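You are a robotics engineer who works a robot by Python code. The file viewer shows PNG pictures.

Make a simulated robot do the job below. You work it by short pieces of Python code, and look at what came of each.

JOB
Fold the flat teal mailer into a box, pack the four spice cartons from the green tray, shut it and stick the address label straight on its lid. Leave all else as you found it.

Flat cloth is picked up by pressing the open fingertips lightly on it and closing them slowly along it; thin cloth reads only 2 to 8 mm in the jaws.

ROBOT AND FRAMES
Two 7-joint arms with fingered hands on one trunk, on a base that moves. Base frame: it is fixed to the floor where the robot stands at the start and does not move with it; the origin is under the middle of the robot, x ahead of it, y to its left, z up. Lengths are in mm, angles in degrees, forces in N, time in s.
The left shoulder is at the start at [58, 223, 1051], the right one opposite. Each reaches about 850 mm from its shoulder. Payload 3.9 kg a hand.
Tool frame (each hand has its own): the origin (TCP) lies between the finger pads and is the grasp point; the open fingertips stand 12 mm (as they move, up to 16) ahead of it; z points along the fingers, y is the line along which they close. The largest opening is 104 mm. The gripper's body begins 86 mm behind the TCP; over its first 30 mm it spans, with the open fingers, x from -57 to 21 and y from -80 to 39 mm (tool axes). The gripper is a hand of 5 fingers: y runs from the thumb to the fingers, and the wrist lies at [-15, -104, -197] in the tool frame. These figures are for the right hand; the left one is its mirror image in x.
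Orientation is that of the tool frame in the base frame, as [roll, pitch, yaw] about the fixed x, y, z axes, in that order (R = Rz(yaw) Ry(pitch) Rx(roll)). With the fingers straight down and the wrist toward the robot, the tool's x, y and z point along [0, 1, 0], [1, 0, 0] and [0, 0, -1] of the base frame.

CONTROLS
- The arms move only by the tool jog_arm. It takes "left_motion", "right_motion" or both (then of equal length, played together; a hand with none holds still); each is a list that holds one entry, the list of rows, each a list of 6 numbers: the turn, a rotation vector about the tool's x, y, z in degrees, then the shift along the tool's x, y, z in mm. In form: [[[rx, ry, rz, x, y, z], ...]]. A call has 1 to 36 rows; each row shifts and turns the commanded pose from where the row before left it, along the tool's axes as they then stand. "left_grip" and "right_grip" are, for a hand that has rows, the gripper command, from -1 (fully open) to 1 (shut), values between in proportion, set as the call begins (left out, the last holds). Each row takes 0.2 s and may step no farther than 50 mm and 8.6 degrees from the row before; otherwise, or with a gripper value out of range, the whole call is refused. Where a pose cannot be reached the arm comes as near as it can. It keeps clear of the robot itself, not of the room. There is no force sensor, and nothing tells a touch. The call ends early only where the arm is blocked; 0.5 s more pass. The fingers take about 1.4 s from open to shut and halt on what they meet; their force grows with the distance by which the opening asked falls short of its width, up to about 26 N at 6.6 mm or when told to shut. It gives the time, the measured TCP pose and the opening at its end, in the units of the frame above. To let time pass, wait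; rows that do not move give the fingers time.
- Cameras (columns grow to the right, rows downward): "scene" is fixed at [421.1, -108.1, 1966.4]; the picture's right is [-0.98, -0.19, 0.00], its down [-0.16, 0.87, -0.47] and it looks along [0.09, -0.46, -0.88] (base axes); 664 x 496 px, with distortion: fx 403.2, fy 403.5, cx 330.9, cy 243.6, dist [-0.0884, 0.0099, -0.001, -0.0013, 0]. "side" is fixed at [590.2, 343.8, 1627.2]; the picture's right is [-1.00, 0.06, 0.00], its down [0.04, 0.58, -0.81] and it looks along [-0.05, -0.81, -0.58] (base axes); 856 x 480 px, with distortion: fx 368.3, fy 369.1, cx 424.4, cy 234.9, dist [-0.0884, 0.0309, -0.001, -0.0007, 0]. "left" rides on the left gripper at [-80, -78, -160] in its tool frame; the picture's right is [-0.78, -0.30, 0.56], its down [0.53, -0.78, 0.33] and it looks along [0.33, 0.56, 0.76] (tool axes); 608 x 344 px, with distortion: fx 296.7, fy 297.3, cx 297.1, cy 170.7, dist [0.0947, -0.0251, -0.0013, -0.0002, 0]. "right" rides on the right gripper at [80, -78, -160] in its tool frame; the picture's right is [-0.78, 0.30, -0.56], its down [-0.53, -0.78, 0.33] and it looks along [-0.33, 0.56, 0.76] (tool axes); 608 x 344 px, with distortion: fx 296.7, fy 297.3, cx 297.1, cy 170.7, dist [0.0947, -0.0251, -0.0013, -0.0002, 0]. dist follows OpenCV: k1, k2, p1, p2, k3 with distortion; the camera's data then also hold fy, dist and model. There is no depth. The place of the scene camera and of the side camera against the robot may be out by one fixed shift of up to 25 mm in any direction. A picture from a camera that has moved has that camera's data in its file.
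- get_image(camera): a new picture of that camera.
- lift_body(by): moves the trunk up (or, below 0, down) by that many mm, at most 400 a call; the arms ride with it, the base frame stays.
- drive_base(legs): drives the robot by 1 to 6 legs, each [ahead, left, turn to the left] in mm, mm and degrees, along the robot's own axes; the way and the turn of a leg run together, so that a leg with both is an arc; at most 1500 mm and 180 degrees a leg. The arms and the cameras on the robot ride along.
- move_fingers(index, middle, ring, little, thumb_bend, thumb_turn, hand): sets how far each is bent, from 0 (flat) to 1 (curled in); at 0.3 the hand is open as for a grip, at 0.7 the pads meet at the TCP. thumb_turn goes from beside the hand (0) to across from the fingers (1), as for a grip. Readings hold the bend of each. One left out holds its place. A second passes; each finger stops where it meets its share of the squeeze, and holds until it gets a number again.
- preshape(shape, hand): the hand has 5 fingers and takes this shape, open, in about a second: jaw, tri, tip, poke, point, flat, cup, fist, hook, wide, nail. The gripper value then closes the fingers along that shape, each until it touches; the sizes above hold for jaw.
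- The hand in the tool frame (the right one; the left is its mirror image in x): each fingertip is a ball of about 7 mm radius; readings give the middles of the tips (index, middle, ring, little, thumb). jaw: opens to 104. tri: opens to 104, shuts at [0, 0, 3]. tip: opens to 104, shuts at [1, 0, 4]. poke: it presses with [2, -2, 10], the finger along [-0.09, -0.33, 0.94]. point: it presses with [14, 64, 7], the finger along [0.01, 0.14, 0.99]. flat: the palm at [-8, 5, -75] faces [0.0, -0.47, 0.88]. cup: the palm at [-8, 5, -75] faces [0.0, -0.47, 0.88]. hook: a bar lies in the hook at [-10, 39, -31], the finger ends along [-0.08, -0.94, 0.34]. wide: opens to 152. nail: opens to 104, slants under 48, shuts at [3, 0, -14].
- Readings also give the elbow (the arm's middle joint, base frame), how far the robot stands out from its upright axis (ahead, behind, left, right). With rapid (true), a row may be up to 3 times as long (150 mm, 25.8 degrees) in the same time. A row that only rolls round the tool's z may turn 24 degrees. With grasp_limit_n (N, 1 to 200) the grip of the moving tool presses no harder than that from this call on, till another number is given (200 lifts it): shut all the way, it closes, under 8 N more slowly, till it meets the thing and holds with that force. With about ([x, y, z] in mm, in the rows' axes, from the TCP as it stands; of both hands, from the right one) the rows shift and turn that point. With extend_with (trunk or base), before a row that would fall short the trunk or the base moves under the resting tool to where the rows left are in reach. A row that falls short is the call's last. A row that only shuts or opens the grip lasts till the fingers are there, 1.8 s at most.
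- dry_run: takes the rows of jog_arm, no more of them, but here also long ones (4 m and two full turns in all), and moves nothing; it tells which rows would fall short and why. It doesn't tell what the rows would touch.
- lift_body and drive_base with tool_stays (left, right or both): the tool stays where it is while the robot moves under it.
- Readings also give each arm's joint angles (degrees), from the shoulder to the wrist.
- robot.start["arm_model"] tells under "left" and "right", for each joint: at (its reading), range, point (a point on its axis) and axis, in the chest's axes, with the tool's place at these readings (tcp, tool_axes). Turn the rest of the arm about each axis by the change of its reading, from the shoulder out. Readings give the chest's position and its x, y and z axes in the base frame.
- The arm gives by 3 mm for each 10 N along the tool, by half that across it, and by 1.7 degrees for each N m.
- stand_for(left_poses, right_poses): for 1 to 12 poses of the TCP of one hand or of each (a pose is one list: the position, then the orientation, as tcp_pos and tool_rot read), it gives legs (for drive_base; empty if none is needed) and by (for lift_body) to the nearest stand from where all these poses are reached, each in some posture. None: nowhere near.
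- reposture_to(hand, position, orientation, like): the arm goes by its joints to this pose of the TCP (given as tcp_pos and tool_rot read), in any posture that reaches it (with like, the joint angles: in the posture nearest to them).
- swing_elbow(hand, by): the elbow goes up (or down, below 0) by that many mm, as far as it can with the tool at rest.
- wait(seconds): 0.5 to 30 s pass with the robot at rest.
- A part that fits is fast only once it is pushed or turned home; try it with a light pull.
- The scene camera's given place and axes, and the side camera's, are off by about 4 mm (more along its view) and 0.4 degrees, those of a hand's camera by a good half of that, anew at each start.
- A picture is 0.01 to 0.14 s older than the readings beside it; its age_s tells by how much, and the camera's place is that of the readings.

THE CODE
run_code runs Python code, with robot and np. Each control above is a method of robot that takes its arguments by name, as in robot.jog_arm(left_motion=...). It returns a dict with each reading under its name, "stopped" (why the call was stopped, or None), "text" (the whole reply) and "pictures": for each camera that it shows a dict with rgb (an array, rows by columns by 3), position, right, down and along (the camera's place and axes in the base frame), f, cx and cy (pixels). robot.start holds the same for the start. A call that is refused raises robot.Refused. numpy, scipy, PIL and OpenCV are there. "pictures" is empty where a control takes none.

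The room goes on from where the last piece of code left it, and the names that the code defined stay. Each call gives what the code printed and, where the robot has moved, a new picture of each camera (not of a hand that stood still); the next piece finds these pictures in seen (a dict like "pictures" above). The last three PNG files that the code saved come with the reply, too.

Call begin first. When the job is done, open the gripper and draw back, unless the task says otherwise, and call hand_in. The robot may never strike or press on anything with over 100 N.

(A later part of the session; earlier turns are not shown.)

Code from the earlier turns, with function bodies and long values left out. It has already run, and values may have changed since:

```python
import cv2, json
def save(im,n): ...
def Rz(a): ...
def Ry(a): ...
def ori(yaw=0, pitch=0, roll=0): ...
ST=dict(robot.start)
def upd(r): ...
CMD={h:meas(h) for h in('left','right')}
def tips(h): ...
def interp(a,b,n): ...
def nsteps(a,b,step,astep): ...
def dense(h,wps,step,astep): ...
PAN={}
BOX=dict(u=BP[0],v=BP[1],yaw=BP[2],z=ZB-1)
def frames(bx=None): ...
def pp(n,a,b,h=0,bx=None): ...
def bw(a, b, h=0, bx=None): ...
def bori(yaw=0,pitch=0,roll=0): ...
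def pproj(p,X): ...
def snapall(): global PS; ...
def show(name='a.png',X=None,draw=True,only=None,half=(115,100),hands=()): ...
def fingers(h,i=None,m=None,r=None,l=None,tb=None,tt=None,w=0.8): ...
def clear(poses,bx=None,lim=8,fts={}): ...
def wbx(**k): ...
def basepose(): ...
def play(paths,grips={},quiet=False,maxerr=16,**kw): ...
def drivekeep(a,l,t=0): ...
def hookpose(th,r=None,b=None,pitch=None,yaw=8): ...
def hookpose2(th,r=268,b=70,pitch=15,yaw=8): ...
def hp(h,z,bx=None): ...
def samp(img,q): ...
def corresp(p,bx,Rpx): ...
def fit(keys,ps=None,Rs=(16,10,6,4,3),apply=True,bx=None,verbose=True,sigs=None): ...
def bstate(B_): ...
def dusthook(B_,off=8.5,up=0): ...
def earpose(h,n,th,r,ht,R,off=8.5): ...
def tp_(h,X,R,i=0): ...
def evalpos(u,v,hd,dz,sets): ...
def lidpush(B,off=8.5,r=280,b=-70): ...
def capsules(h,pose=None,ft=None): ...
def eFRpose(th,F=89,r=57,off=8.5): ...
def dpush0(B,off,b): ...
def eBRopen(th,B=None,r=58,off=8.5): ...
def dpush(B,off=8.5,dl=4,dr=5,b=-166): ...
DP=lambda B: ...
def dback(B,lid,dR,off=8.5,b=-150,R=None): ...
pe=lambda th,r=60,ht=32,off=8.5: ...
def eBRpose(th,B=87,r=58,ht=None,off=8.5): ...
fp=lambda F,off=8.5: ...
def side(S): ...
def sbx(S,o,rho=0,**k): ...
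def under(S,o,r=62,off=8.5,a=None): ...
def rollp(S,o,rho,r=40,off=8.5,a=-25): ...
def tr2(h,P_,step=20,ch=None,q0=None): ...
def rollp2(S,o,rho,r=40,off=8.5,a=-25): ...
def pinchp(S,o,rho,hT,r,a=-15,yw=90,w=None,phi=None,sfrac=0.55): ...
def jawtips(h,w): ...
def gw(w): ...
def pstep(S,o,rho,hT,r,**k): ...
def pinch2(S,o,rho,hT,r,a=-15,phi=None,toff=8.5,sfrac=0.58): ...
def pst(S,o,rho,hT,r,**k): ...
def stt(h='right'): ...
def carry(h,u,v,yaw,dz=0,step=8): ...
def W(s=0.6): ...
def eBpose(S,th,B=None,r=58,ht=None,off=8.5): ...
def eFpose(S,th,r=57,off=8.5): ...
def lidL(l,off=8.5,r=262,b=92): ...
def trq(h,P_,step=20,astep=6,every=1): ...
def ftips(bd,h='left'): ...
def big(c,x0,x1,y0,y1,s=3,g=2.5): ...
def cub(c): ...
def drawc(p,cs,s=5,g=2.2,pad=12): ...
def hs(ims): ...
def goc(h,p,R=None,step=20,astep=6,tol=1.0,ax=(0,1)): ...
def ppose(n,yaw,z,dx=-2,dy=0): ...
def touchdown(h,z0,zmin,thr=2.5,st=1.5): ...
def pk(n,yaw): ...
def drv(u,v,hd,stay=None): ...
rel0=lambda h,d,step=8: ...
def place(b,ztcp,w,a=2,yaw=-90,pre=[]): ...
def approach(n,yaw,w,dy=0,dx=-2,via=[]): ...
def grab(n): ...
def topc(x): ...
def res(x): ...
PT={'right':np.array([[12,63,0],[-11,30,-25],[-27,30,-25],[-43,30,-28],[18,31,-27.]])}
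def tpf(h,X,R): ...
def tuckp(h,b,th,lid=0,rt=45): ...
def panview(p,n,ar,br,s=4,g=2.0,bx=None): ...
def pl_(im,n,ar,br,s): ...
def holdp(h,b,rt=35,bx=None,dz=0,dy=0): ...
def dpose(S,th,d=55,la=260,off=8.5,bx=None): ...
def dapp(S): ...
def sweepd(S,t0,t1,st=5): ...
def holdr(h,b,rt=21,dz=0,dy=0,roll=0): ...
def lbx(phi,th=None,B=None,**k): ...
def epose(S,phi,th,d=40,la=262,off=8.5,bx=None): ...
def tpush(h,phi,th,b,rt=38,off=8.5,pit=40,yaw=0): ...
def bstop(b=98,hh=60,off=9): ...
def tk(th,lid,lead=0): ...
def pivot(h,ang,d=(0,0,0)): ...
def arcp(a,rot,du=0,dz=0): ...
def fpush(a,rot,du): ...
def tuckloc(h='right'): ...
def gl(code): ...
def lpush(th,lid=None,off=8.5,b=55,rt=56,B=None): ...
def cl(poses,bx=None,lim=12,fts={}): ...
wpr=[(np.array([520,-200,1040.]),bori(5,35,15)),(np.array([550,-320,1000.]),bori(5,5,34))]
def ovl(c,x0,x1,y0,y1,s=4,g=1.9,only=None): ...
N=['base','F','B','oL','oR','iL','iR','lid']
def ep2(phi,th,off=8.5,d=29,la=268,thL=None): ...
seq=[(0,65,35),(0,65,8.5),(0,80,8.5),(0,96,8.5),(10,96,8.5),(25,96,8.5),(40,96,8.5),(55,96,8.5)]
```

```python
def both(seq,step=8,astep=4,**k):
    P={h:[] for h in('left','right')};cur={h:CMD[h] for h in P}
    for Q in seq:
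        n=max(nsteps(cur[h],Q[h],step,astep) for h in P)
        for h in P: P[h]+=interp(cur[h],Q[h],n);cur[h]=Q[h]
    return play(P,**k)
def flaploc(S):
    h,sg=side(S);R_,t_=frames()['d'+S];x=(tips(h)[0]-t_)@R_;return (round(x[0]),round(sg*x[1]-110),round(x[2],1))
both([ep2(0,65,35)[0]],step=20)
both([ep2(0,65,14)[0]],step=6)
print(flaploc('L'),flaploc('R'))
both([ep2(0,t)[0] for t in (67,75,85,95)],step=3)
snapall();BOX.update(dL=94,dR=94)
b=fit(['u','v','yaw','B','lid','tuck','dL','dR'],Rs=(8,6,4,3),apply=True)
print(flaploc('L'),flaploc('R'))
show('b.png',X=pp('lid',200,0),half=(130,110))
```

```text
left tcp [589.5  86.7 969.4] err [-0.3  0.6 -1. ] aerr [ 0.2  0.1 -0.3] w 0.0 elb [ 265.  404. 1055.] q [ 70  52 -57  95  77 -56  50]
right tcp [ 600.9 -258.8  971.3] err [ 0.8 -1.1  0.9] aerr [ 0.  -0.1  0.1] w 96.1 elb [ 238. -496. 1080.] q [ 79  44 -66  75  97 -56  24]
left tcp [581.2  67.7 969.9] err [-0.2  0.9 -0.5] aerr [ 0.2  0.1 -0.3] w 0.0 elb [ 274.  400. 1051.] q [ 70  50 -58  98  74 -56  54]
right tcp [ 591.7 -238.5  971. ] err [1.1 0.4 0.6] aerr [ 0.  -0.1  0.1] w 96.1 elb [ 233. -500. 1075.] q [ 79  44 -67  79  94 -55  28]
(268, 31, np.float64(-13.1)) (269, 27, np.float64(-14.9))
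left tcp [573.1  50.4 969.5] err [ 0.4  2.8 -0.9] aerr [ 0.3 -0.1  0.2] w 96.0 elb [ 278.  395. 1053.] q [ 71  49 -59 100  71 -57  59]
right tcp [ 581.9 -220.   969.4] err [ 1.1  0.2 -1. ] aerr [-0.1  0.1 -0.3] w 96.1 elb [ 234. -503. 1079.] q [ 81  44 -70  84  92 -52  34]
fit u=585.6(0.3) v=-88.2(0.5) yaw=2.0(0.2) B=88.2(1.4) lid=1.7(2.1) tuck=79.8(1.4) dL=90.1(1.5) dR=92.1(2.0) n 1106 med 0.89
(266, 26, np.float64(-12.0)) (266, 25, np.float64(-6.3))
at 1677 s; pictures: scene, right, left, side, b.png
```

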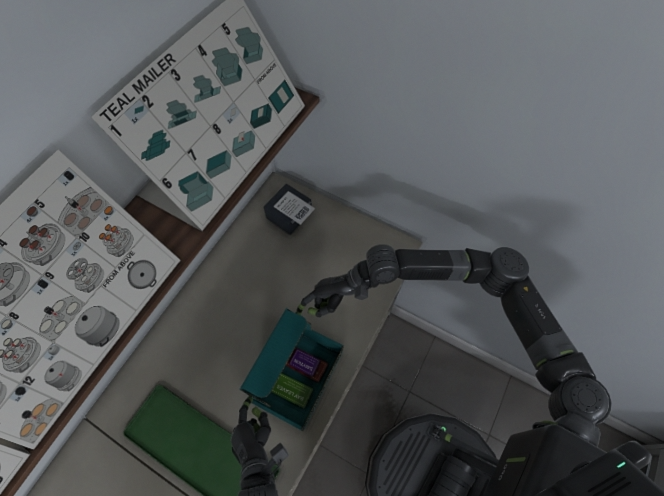

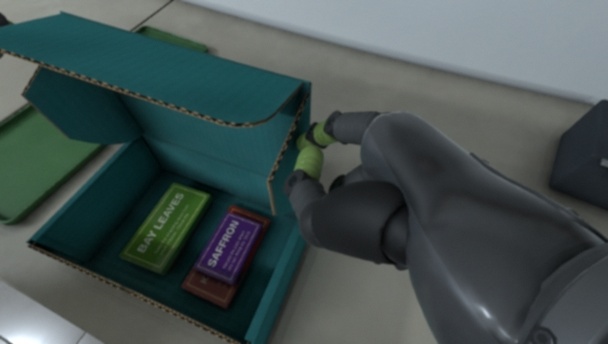

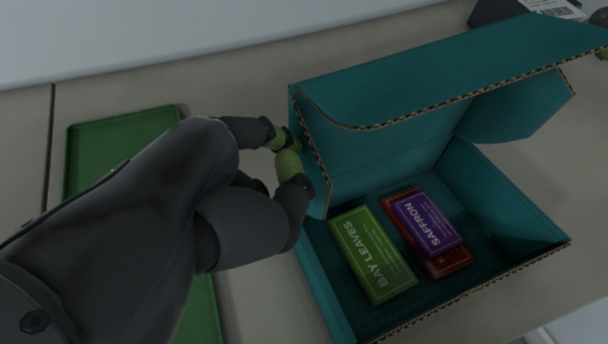

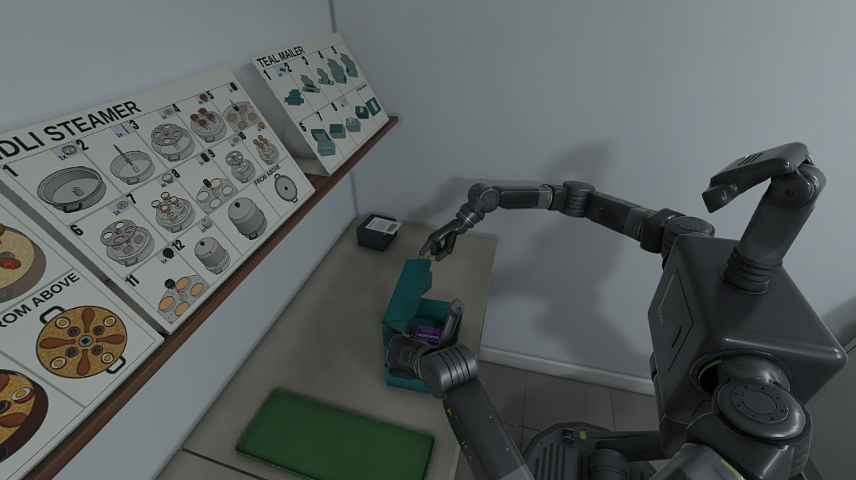

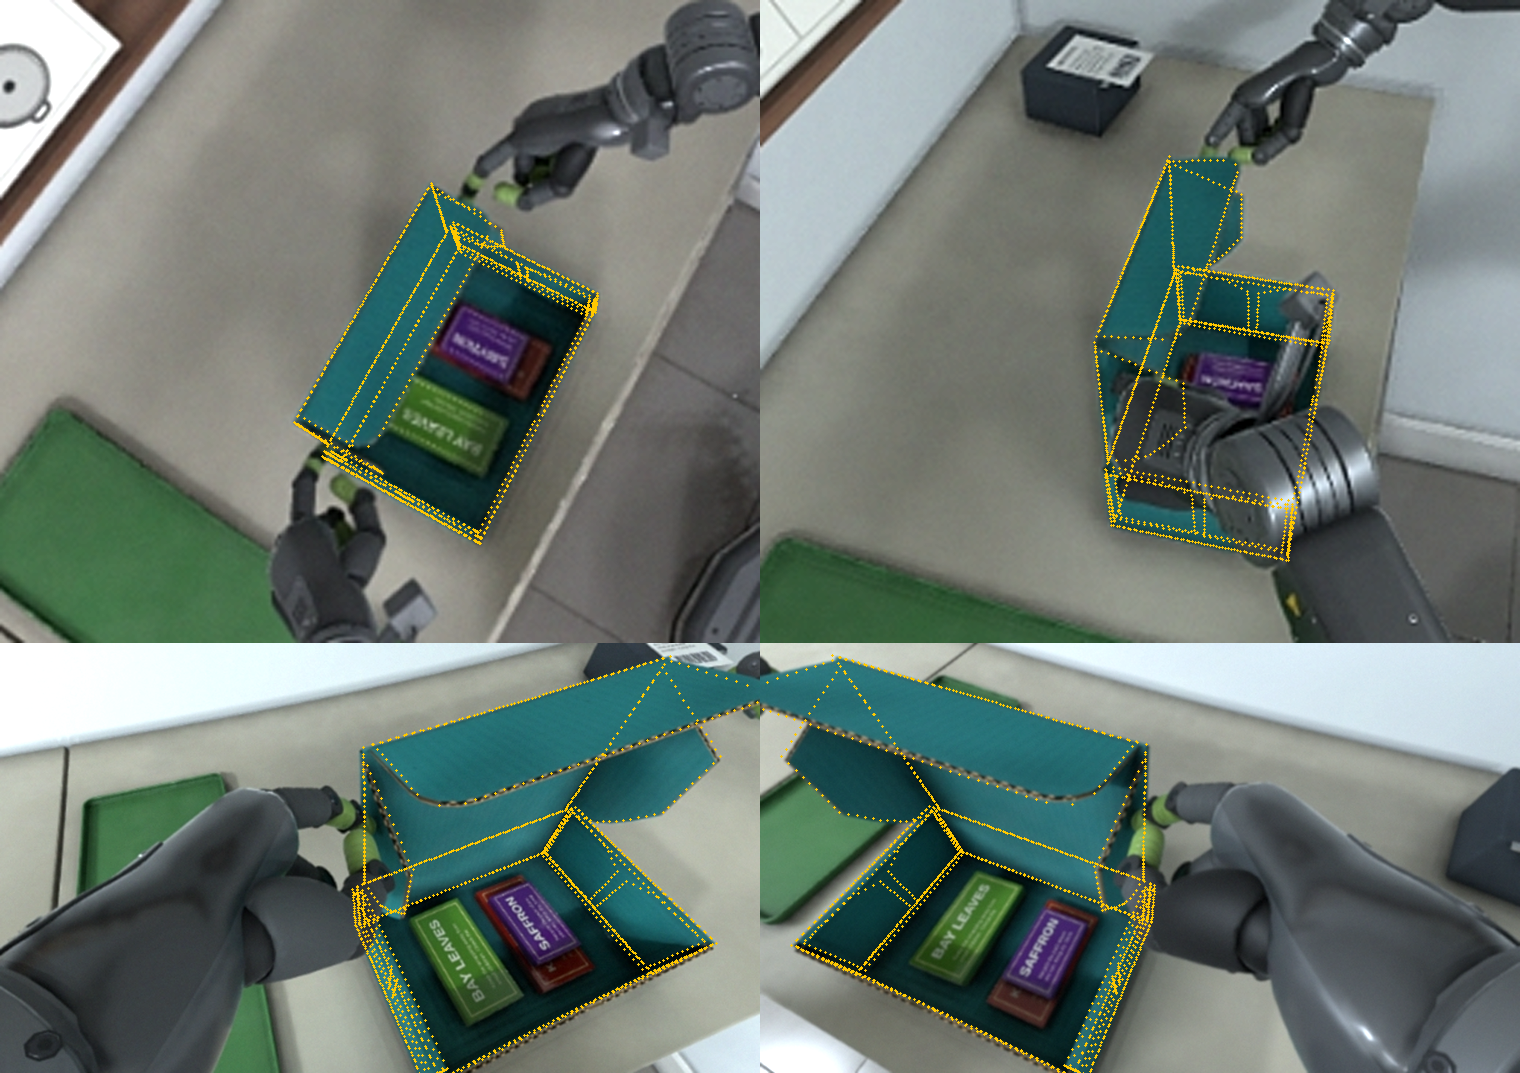

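```python
BX0=dict(BOX);BX0.update(u=587.1,v=-86,yaw=1.7,B=85.5,F=89.1,lid=4.8,tuck=77.3,z=784.9)
def ep3(*a,**k):
    s=dict(BOX);BOX.update(BX0)
    try: return ep2(*a,**k)[0]
    finally: BOX.update(s)
def chk(keys=('u','v','yaw','B','lid','tuck','dL','dR'),Rs=(8,6,4,3),name='b.png',X=None,half=(130,110),**init):
    snapall();BOX.update(init);fit(list(keys),Rs=Rs,apply=True)
    print('phi',round(BOX['B']+BOX['lid']-90,1),'L',flaploc('L'),'R',flaploc('R'))
    show(name,X=bw(0,0,80) if X is None else X,half=half)
both([ep3(0,100,thL=102)],step=3,quiet=True)
both([ep3(p,100,thL=102) for p in (4,8,12)],step=4)
chk(u=587,v=-86.5,B=87,lid=14,dL=97,dR=97,tuck=77.5,Rs=(12,8,6,4,3))
```

```text
left tcp [549.6  43.8 957.5] err [ 1.8  2.3 -1.8] aerr [ 0.1 -0.1  0. ] w 95.8 elb [ 262.  409. 1044.] q [ 67  52 -59 108  63 -55  67]
right tcp [ 557.  -216.7  959.2] err [ 1.4  0.  -0.2] aerr [-0.1 -0.2 -0.2] w 96.3 elb [ 211. -519. 1073.] q [ 78  49 -70  93  87 -48  41]
fit u=587.9(0.4) v=-88.5(0.5) yaw=2.3(0.2) B=91.6(1.1) lid=4.9(1.6) tuck=78.9(1.0) dL=94.6(1.7) dR=97.9(1.6) n 1128 med 0.82
phi 6.5 L (262, 33, np.float64(-9.7)) R (264, 36, np.float64(-6.4))
at 1680 s; pictures: scene, right, left, side, b.png
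```

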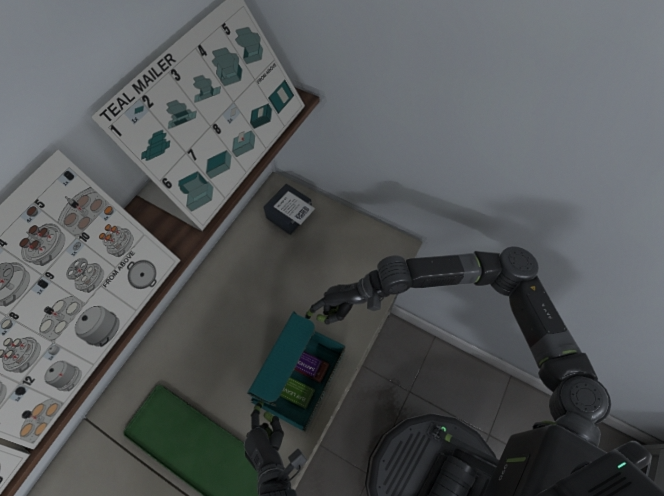

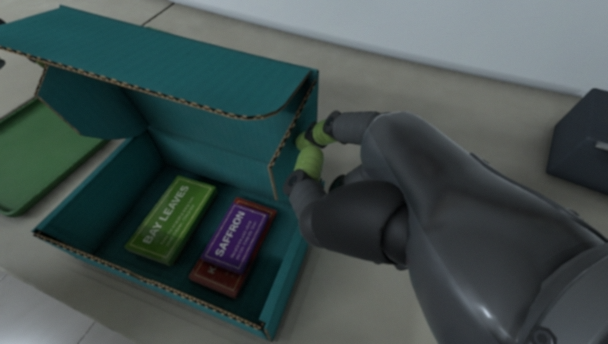

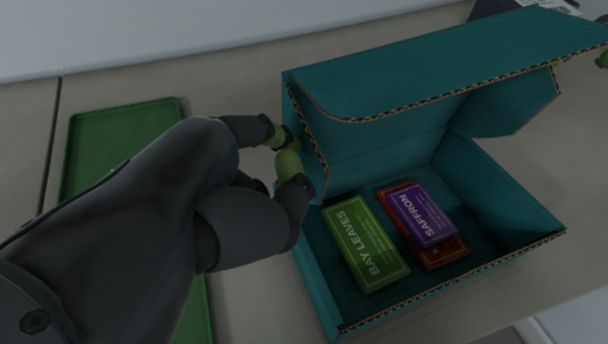

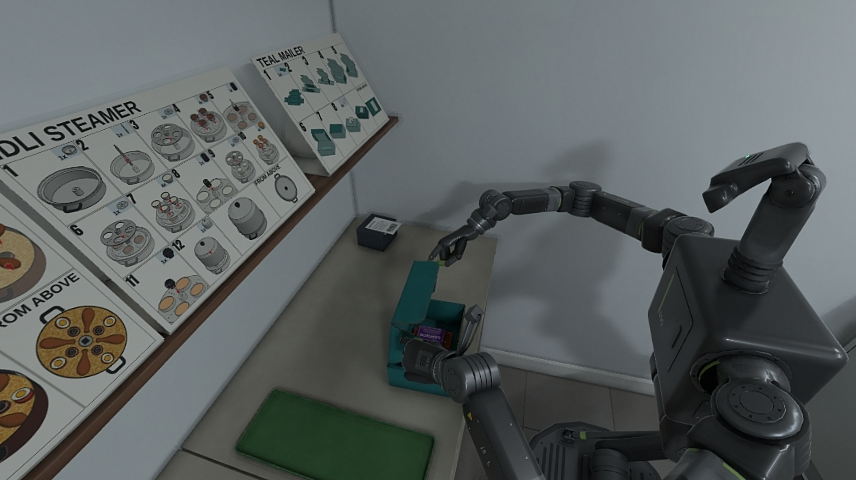

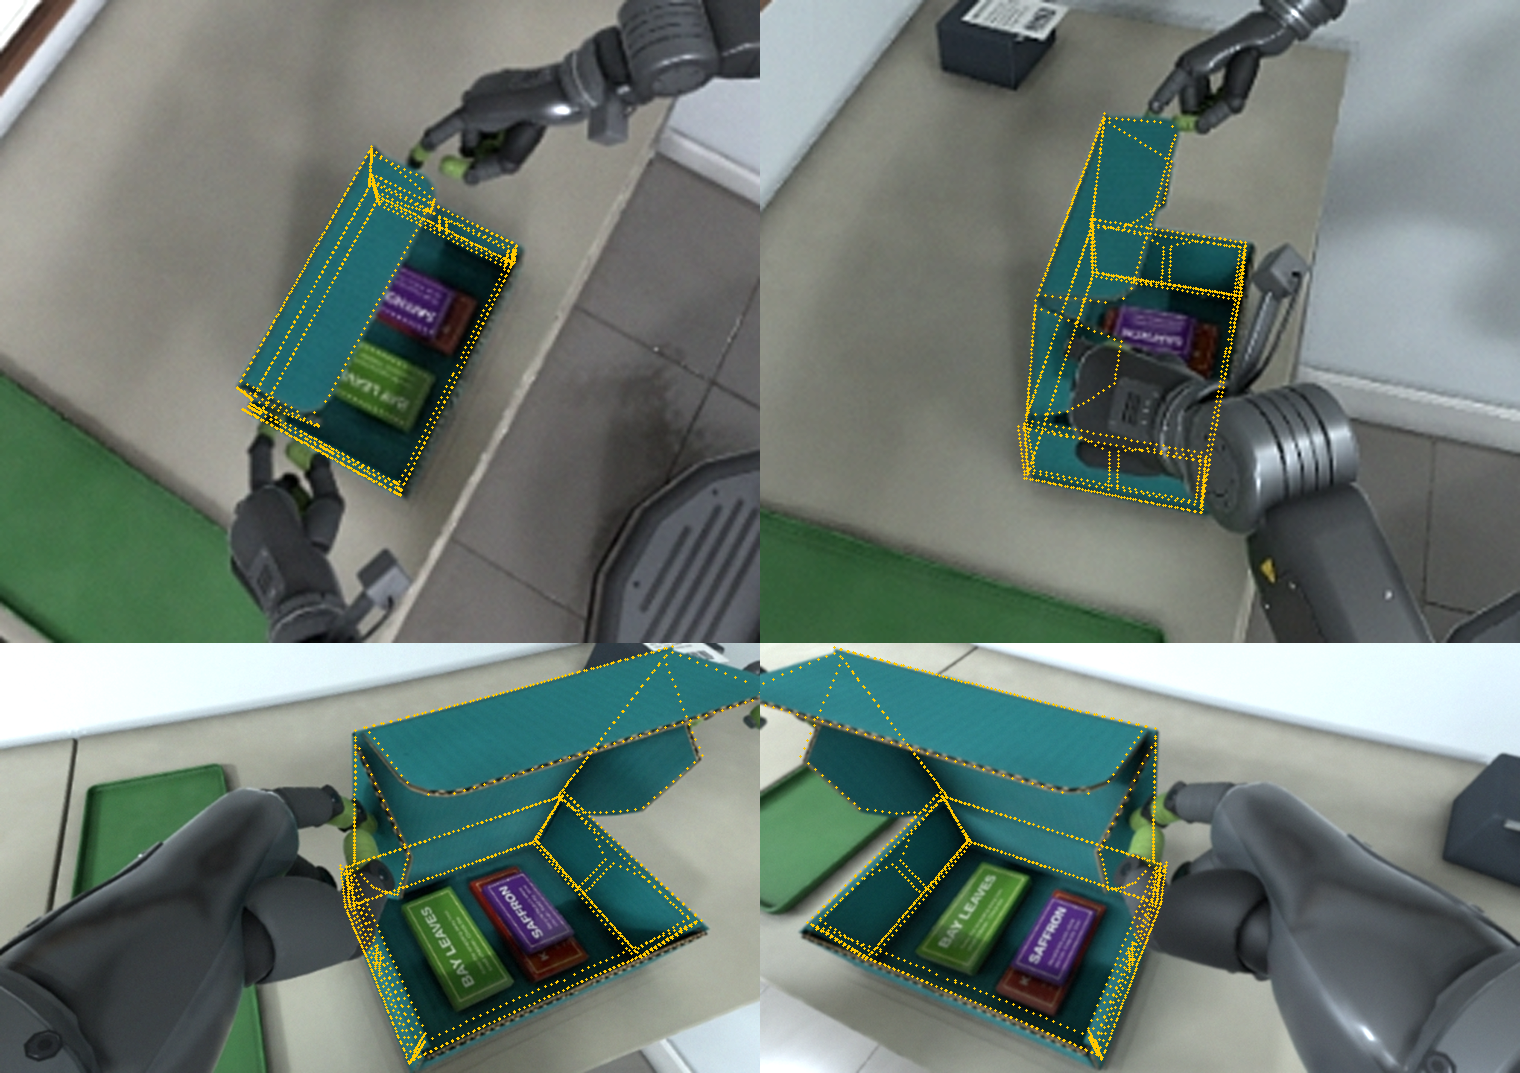

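```python
both([ep3(10,95),ep3(8,80),ep3(6,65),ep3(4,65,35)],step=6,quiet=True)
chk(keys=('u','v','yaw','B','F','lid','tuck','dL','dR'),u=580,v=-87,B=85.5,lid=5,dL=65,dR=68,tuck=77.5,Rs=(6,4,3))
def corner(S,phi,th=87,fl=97,d=28,psi=75,al=15,be=0,offT=8.5,offF=8.5,rho=1.0):
    h,sg=side(S);bx=lbx(phi,th,**{'d'+S:fl});F=frames(bx)
    R=Rz(bx['yaw'])@Ry(-phi*rho-be)@ori(sg*psi,-al,0)
    Rt,tt=F['tuck'];dv=R@(PT[h][4]-PT[h][0])
    f=lambda la:((pp('d'+S,la,sg*(110+d),-offF,bx)+dv-tt)@Rt)
    a,b=f(260)[2],f(280)[2];la=260+20*(-offT-a)/(b-a);x=f(la)
    return tpf(h,pp('d'+S,la,sg*(110+d),-offF,bx),R),bx,(round(la),round(x[0]-302),round(sg*x[1]))
for psi,al,be in[(90,15,0),(75,15,0),(60,15,0),(75,15,15),(60,10,15),(60,10,25)]:
    print('psi,al,be',psi,al,be)
    for S in 'LR':
        h=side(S)[0];Q=[corner(S,p,psi=psi,al=al,be=be) for p in(0,25,50)]
        print('  ',S,Q[0][2],tr2(h,[q[0] for q in Q]),'|',clear({h:Q[0][0]},Q[0][1],lim=6),'|',clear({h:Q[2][0]},Q[2][1],lim=6))
```

```text
fit u=585.3(0.7) v=-88.8(0.5) yaw=2.3(0.2) B=91.7(1.4) F=84.7(0.6) lid=-3.0(2.1) tuck=79.8(1.2) dL=75.5(3.0) dR=74.1(1.1) n 1116 med 0.74
phi -1.3 L (264, 23, np.float64(-41.9)) R (266, 26, np.float64(-37.4))
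psi,al,be 90 15 0
   L (278, 25, 91) end [  27.  -17.  -34.  105.  -52. -103.  117.] minm 0 maxdq 81 err 15 elbv 49..405 | l.f0-tuck:5 l.th-tuck:-1 l.f0-dL:-1 | l.f0-tuck:5 l.th-tuck:-1 l.f0-dL:-1
   R (277, 25, 91) end [ 27.  -9. -30. 112. -36. -97. 108.] minm 0 maxdq 39 err 5 elbv -499..-206 | r.th-tuck:-2 r.f0-dR:0 | r.th-tuck:-2 r.f0-dR:0
psi,al,be 75 15 0
   L (278, 31, 90) end [ 24. -14. -36. 109. -54. -98. 105.] minm 0 maxdq 53 err 42 elbv 68..404 | l.f0-tuck:5 l.th-tuck:-1 l.f0-dL:-1 | l.f0-tuck:5 l.th-tuck:-1 l.f0-dL:-1
   R (277, 31, 90) end [ 24.  -5. -32. 115. -36. -91.  97.] minm 2 maxdq 36 err 0 elbv -499..-237 | r.th-tuck:-2 r.f0-dR:0 | r.th-tuck:-2 r.f0-dR:0
psi,al,be 60 15 0
   L (279, 37, 92) end [ 20.  -9. -38. 113. -53. -93.  93.] minm 0 maxdq 66 err 18 elbv 101..404 | l.f0-tuck:5 l.th-tuck:-1 l.f0-dL:-1 | l.f0-tuck:5 l.th-tuck:-1 l.f0-dL:-1
   R (278, 38, 92) end [ 21.   1. -33. 119. -34. -85.  86.] minm 8 maxdq 31 err 0 elbv -499..-270 | r.th-tuck:-2 r.f0-dR:0 | r.th-tuck:-2 r.f0-dR:0
psi,al,be 75 15 15
   L (280, 40, 90) end [ 17.  -8. -41. 108. -63. -86. 120.] minm 0 maxdq 71 err 15 elbv 75..406 | l.f0-tuck:5 l.f1-tuck:2 l.th-tuck:-1 l.f0-dL:-1 | l.f0-tuck:5 l.f1-tuck:2 l.th-tuck:-1 l.f0-dL:-1
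   R (280, 40, 90) end [ 16.  -0. -35. 115. -46. -73. 111.] minm 4 maxdq 38 err 0 elbv -501..-238 | r.f1-tuck:1 r.th-tuck:-2 r.f0-dR:0 | r.f1-tuck:1 r.th-tuck:-2 r.f0-dR:0
psi,al,be 60 10 15
   L (285, 47, 89) end [ 16.  -5. -43. 105. -70. -82. 113.] minm 0 maxdq 63 err 10 elbv 92..406 | l.f0-tuck:3 l.th-tuck:-1 l.f0-dL:-1 | l.f0-tuck:3 l.th-tuck:-1 l.f0-dL:-1
   R (284, 47, 89) end [ 14.   4. -38. 113. -55. -68. 107.] minm 5 maxdq 37 err 0 elbv -502..-257 | r.f0-tuck:3 r.f1-tuck:5 r.th-tuck:-2 r.f0-dR:0 | r.f0-tuck:3 r.f1-tuck:5 r.th-tuck:-2 r.f0-dR:0
psi,al,be 60 10 25
   L (289, 51, 89) end [ 15.  -3. -45. 101. -79. -78. 126.] minm 0 maxdq 49 err 15 elbv 88..407 | l.f0-tuck:3 l.th-tuck:-1 l.f0-dL:-1 | l.f0-tuck:3 l.th-tuck:-1 l.f0-dL:-1
   R (288, 52, 89) end [ 11.   4. -38. 108. -68. -59. 122.] minm 8 maxdq 33 err 0 elbv -504..-256 | r.f0-tuck:3 r.th-tuck:-3 r.f0-dR:0 | r.f0-tuck:3 r.th-tuck:-3 r.f0-dR:0
at 1682 s; pictures: scene, right, left, side, b.png
```

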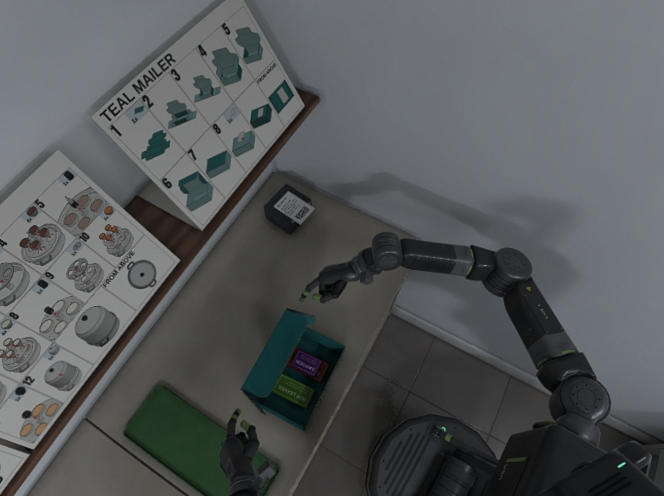

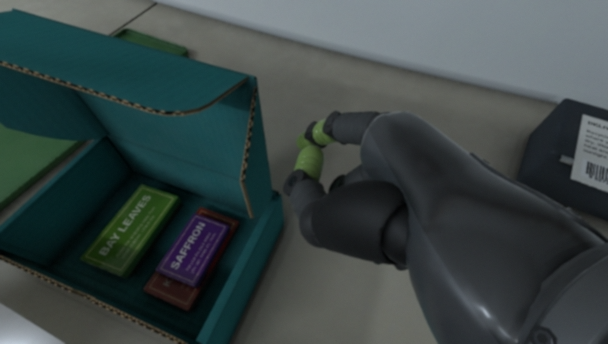

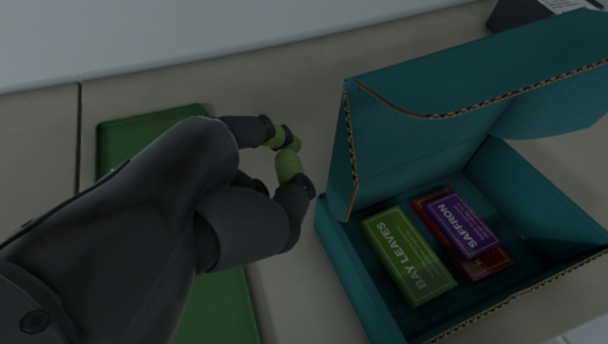

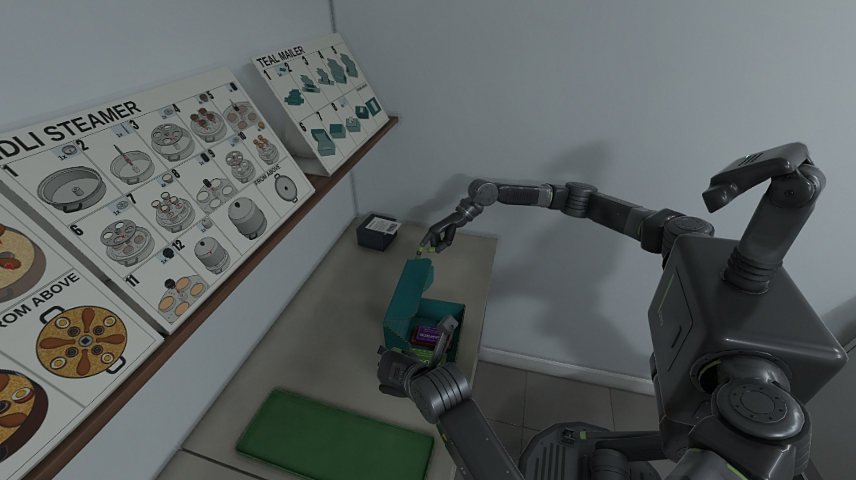

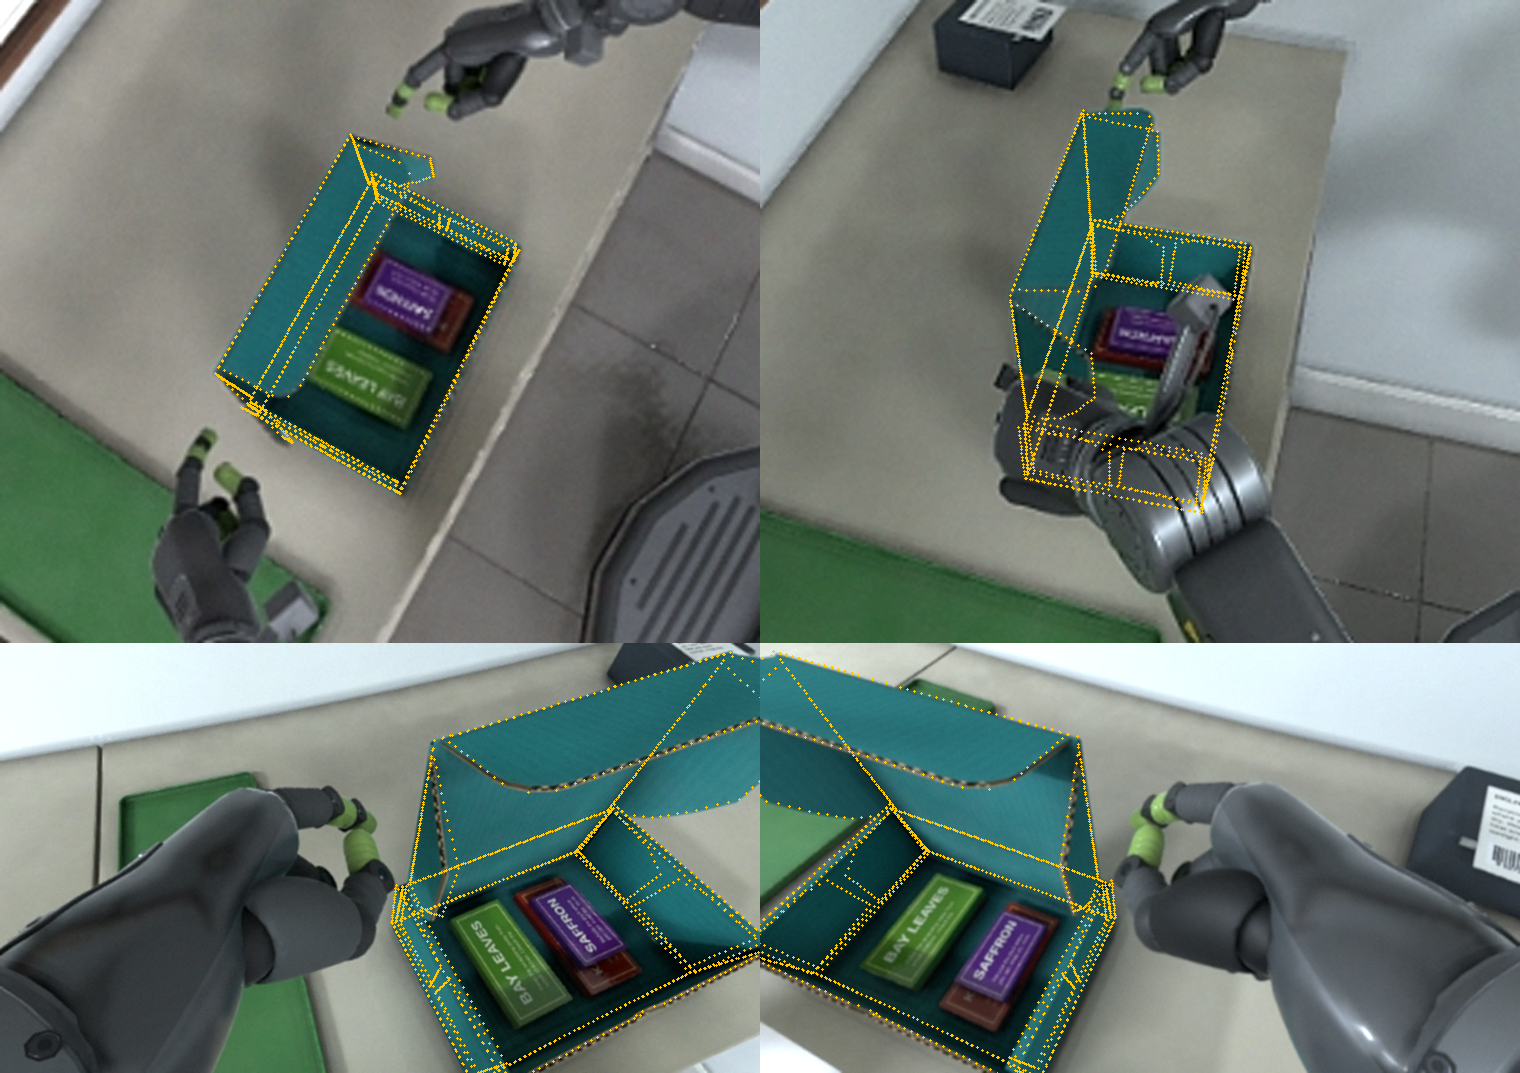

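```python
BOX.update(dL=70.5,dR=74,tuck=77.5)
fit(['u','v','yaw','B','F','lid'],Rs=(4,3),bx=wbx(u=579,B=85.5,F=89,lid=4.5,v=-87.5))
play({'left':dense('left',[(CMD['left'][0]+[0,35,10],None)],15,4),'right':dense('right',[(CMD['right'][0]+[0,-35,10],None)],15,4)},quiet=True)
for h in('left','right'):
    fingers(h,tb=0.75,tt=1.0,w=0.5);print(h,ST[h+'_fingertips'],ST[h+'_bend'])
chk(keys=('u','v','yaw','B','F','lid','tuck','dL','dR'),Rs=(4,3))
```

```text
fit u=585.4(0.7) v=-88.8(0.4) yaw=2.2(0.2) B=90.0(1.1) F=84.7(0.6) lid=-0.2(1.5) n 1097 med 0.79
left [[-14.3, 62.8, 0.4], [10.3, -7.2, -58.2], [25.5, -9.9, -62.6], [36.8, -9.4, -66.8], [-2.7, 6.2, -3.6]] [0.29, 1.0, 1.0, 1.0, 0.83, 0.98]
right [[13.9, 63.0, -0.1], [-10.0, -7.3, -57.6], [-25.2, -9.4, -62.9], [-36.6, -9.9, -66.6], [2.6, 6.3, -4.5]] [0.29, 1.0, 1.0, 1.0, 0.8, 0.98]
fit u=585.0(0.7) v=-89.2(0.4) yaw=2.3(0.2) B=90.1(1.1) F=85.3(0.6) lid=-0.7(1.6) tuck=78.8(1.1) dL=71.9(1.3) dR=75.0(1.2) n 1235 med 0.74
phi -0.6 L (274, 35, np.float64(-74.8)) R (276, 35, np.float64(-69.3))
at 1686 s; pictures: scene, right, left, side, b.png
```

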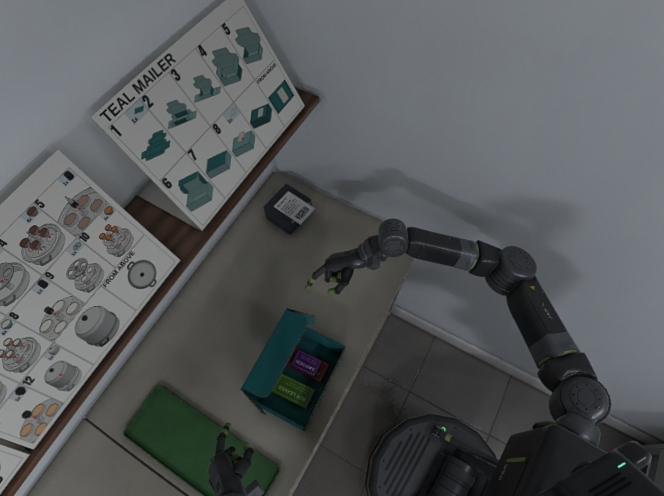

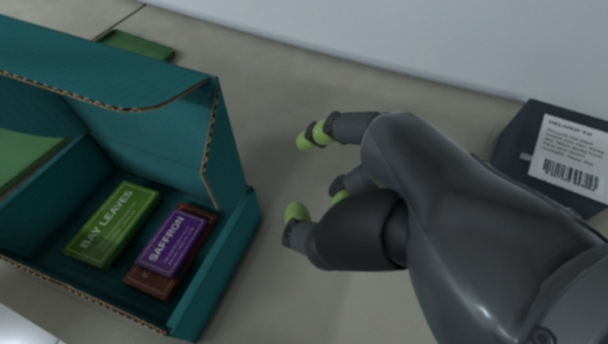

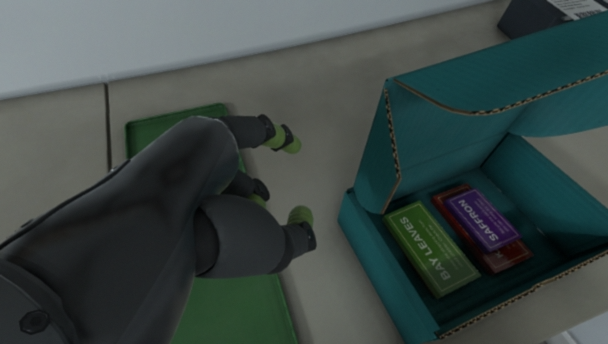

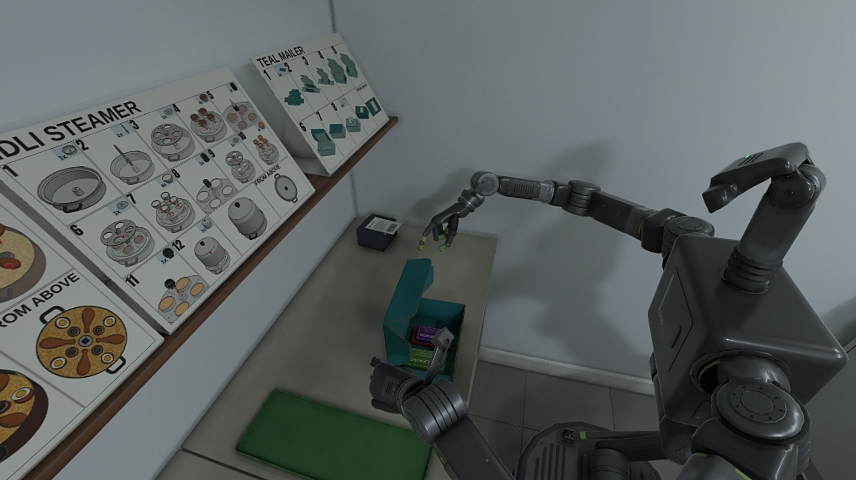

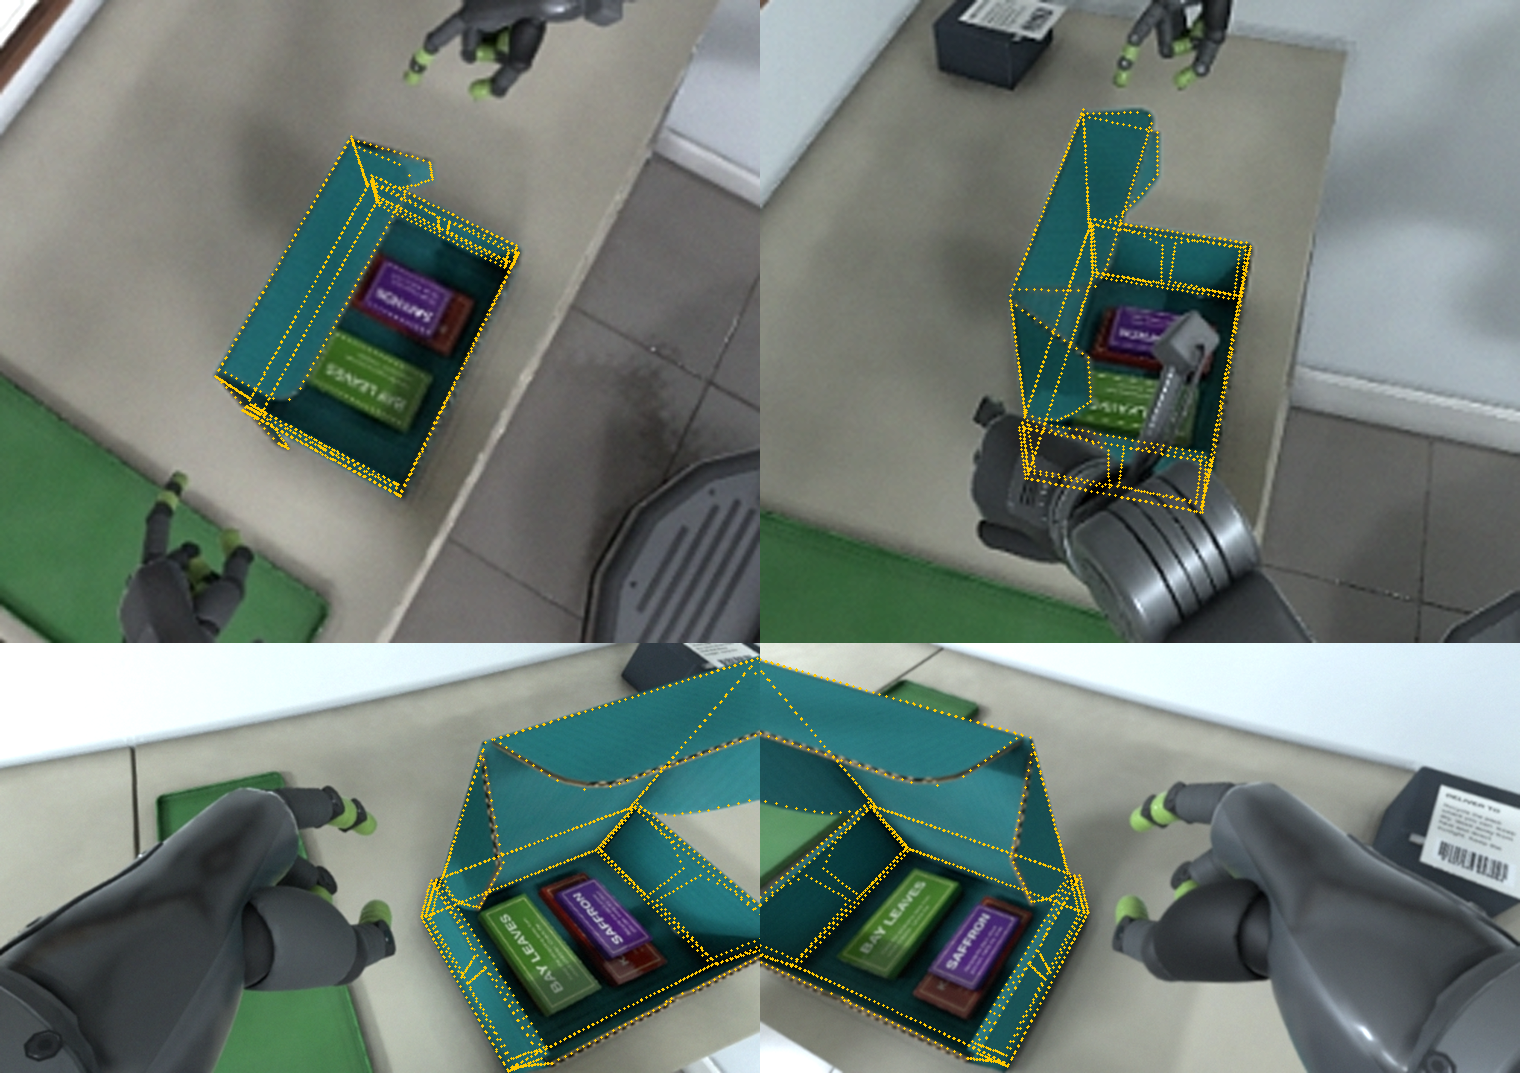

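```python
BOX.update(u=579.3,B=85.5,F=89,lid=4.2,v=-88.5,yaw=2.2)
FT={h:np.array(ST[h+'_fingertips']) for h in('left','right')}
FT['right'][0]=[14,63,0];FT['right'][4]=[2.6,6.3,-4];FT['left'][0]=[-14,63,0];FT['left'][4]=[-2.6,6.3,-4]
def corner2(S,phi,th=87,fl=97,r=28,bi=93,d=42,chi=45,offT=8.5,offF=8.5):
    h,sg=side(S);bx=lbx(phi,th,**{'d'+S:fl})
    I=pp('tuck',302+r,sg*bi,-offT,bx);dt=FT[h][0]-FT[h][4];L=np.linalg.norm(dt)
    las=np.arange(225,300,0.25);R_,t_=frames(bx)['d'+S]
    Tq=np.stack([las,np.full_like(las,sg*(110+d)),np.full_like(las,-offF)],1)@R_.T+t_
    i=np.abs(np.linalg.norm(Tq-I,axis=1)-L).argmin();Tp=Tq[i]
    e1=(I-Tp)/np.linalg.norm(I-Tp)
    Rl=Rz(bx['yaw'])@Ry(-phi);w=Rl@np.array([np.cos(np.radians(chi)),-sg*np.sin(np.radians(chi)),0])
    e2=w-e1*(w@e1);e2/=np.linalg.norm(e2)
    f1=dt/L;f2=np.array([0,0,1.]);f2=f2-f1*(f2@f1);f2/=np.linalg.norm(f2)
    R=np.stack([e1,e2,np.cross(e1,e2)],1)@np.stack([f1,f2,np.cross(f1,f2)],1).T
    return (I-R@FT[h][0],R),bx,las[i]
def filt(s): return ' '.join(x for x in s.split() if not any(k in x for k in('f0-tuck','th-d')))
for r,d,chi in[(28,42,40),(28,42,60),(22,46,50),(22,46,70),(22,46,85),(30,50,75)]:
    print('r,d,chi',r,d,chi)
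    for S in 'LR':
        h=side(S)[0];Q=[corner2(S,p,r=r,d=d,chi=chi) for p in(0,25,50)]
        print('  ',S,Q[0][2],'z',Q[0][0][1][:,2].round(2),tr2(h,[q[0] for q in Q]),'|',filt(clear({h:Q[0][0]},Q[0][1],lim=10)),'|',filt(clear({h:Q[2][0]},Q[2][1],lim=15)))
```

```text
r,d,chi 28 42 40
   L 259.75 z [ 0.8 -0.5 -0.4] end [ 27.  19. -34.  62.   6.  75.  -4.] minm 34 maxdq 8 err 0 elbv 264..429 |  | l.th-F:12 l.th-eFL:5 l.th-oL:0 l.th-sL:0 l.th-iL:8 l.wrist-table:-86 l.cam-table:-27 l.palm-table:12
   R 259.75 z [ 0.7  0.6 -0.4] end [  39.   -5.   31.   38.  118. -103. -149.] minm 12 maxdq 16 err 0 elbv -510..-245 |  | r.th-F:12 r.th-eFR:5 r.th-oR:1 r.th-sR:1 r.th-iR:8 r.wrist-table:-86 r.cam-table:-42 r.palm-table:12
r,d,chi 28 42 60
   L 259.75 z [ 0.5 -0.8 -0.4] end [ 35.  30. -45.  63.   4.  71.  14.] minm 41 maxdq 14 err 0 elbv 315..428 |  | l.th-oL:13 l.th-sL:13 l.wrist-table:-43 l.cam-table:-6
   R 259.75 z [ 0.4  0.8 -0.4] end [  46.    3.   18.   31.  116. -105. -137.] minm 9 maxdq 14 err 0 elbv -507..-300 |  | r.th-oR:13 r.th-sR:13 r.wrist-table:-43 r.cam-table:-20
r,d,chi 22 46 50
   L 263.25 z [ 0.5 -0.7 -0.5] end [ 25.  28. -37.  75.   8.  59.  11.] minm 38 maxdq 6 err 0 elbv 313..428 |  | l.f0-lid:14 l.th-eFL:14 l.th-oL:9 l.th-sL:9 l.th-iL:14 l.wrist-table:-39 l.cam-table:12
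   R 263.25 z [ 0.5  0.7 -0.5] end [  33.   -2.   21.   53.  119.  -91. -127.] minm 20 maxdq 13 err 0 elbv -508..-274 |  | r.f0-lid:14 r.th-eFR:14 r.th-oR:9 r.th-sR:9 r.wrist-table:-50 r.cam-table:3
r,d,chi 22 46 70
   L 263.25 z [ 0.2 -0.9 -0.4] end [  26.    3.   12.   68.  117.  -83. -113.] minm 25 maxdq 12 err 0 elbv 186..427 |  | l.f0-lid:14 l.wrist-table:-15
   R 263.25 z [ 0.1  0.9 -0.4] end [  45.    7.   10.   37.  116. -101. -117.] minm 14 maxdq 15 err 0 elbv -503..-324 |  | r.f0-lid:14 r.wrist-table:-15 r.cam-table:8
r,d,chi 22 46 85
   L 263.25 z [-0.  -1.  -0.3] end [  34.    8.    6.   59.  118.  -90. -105.] minm 24 maxdq 9 err 0 elbv 211..426 |  | l.f0-lid:14 l.wrist-table:7
   R 263.25 z [-0.1  1.  -0.3] end [  64.   10.    8.    5.  103. -113. -122.] minm 1 maxdq 16 err 6 elbv -501..-338 |  | r.f0-lid:13 r.wrist-table:7
r,d,chi 30 50 75
   L 261.75 z [ 0.2 -0.9 -0.3] end [  30.    5.   10.   62.  118.  -89. -116.] minm 26 maxdq 11 err 0 elbv 194..427 |  | l.th-oL:13 l.th-sL:13 l.wrist-table:-15 l.cam-table:7
   R 261.75 z [ 0.1  0.9 -0.3] end [  53.    8.   10.   22.  112. -109. -125.] minm 6 maxdq 15 err 0 elbv -503..-330 |  | r.th-oR:14 r.th-sR:14 r.wrist-table:-15 r.cam-table:-2
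at 1686 s; pictures: none, as the robot has not moved
```

```python
def sched(phi,c0=55,c1=72,th=None,**k):
    t=np.clip(phi/42,0,1)
    return dict(r=32-14*t,d=36+12*t,chi=c0+(c1-c0)*t,th=np.interp(phi,[0,20,42],[87,87,85]) if th is None else th,**k)
for c0_,c1_ in[(45,55),(55,65),(55,75)]:
    print(c0_,c1_)
    for S in 'LR':
        h=side(S)[0];Q=[corner2(S,p,**sched(p,c0_,c1_)) for p in(0,14,28,42,48)]
        print('  ',S,[q[2] for q in Q],'z',Q[0][0][1][:,2].round(2),Q[3][0][1][:,2].round(2),tr2(h,[q[0] for q in Q[:4]]),'|',filt(clear({h:Q[0][0]},Q[0][1],lim=10)),'|',filt(clear({h:Q[3][0]},Q[3][1],lim=40)))
```

```text
45 55
   L [np.float64(258.5), np.float64(259.5), np.float64(262.5), np.float64(267.5), np.float64(267.5)] z [ 0.7 -0.6 -0.2] [ 0.6 -0.8 -0.1] end [ 24.  35. -36.  87.   7.  40.  30.] minm 36 maxdq 7 err 0 elbv 324..430 |  | l.th-F:32 l.f0-lid:10 l.th-lid:36 l.f1-tuck:36 l.th-tuck:27 l.th-eFL:33 l.th-oL:29 l.th-sL:29 l.th-iL:34 l.f0-dL:17 l.f1-dL:28 l.wrist-table:6
   R [np.float64(258.5), np.float64(259.5), np.float64(262.5), np.float64(267.5), np.float64(267.5)] z [ 0.7  0.7 -0.2] [ 0.6  0.8 -0.1] end [  29.    2.   14.   68.  115.  -78. -101.] minm 23 maxdq 12 err 0 elbv -509..-288 |  | r.th-F:33 r.f0-lid:10 r.th-lid:36 r.f1-tuck:35 r.th-tuck:26 r.th-eFR:33 r.th-oR:29 r.th-sR:29 r.th-iR:34 r.f0-dR:17 r.f2-dR:39 r.f1-dR:28 r.wrist-table:2
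55 65
   L [np.float64(258.5), np.float64(259.5), np.float64(262.5), np.float64(267.5), np.float64(267.5)] z [ 0.6 -0.7 -0.3] [ 0.5 -0.9 -0.2] end [ 37.  42. -53.  81.  16.  48.  36.] minm 39 maxdq 7 err 0 elbv 371..429 |  | l.f0-lid:10 l.th-lid:36 l.f1-tuck:38 l.th-tuck:27 l.th-eFL:39 l.th-oL:34 l.th-sL:34 l.th-iL:37 l.f0-dL:16 l.f2-dL:37 l.f1-dL:28 l.wrist-table:12
   R [np.float64(258.5), np.float64(259.5), np.float64(262.5), np.float64(267.5), np.float64(267.5)] z [ 0.6  0.8 -0.3] [ 0.4  0.9 -0.2] end [ 36.   6.  11.  58. 115. -85. -96.] minm 26 maxdq 13 err 0 elbv -508..-307 |  | r.f0-lid:10 r.th-lid:36 r.f1-tuck:38 r.th-tuck:26 r.th-eFR:39 r.th-oR:35 r.th-sR:35 r.th-iR:37 r.f0-dR:16 r.f2-dR:37 r.f1-dR:28 r.wrist-table:12
55 75
   L [np.float64(258.5), np.float64(259.5), np.float64(262.5), np.float64(267.5), np.float64(267.5)] z [ 0.6 -0.7 -0.3] [ 0.3 -0.9 -0.2] end [ 43.  41. -57.  75.   9.  55.  50.] minm 39 maxdq 7 err 0 elbv 367..429 |  | l.f0-lid:10 l.f1-lid:39 l.th-lid:36 l.th-tuck:27 l.th-oL:36 l.th-sL:36 l.th-iL:38 l.f0-dL:15 l.f2-dL:34 l.f1-dL:27 l.wrist-table:19
   R [np.float64(258.5), np.float64(259.5), np.float64(262.5), np.float64(267.5), np.float64(267.5)] z [ 0.6  0.8 -0.3] [ 0.2  0.9 -0.2] end [ 43.   8.   7.  47. 116. -93. -93.] minm 21 maxdq 13 err 0 elbv -508..-308 |  | r.f0-lid:10 r.f1-lid:39 r.th-lid:36 r.f1-tuck:39 r.th-tuck:27 r.th-oR:37 r.th-sR:37 r.th-iR:38 r.f0-dR:15 r.f2-dR:34 r.f1-dR:27 r.wrist-table:19
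at 1686 s; pictures: none, as the robot has not moved
```

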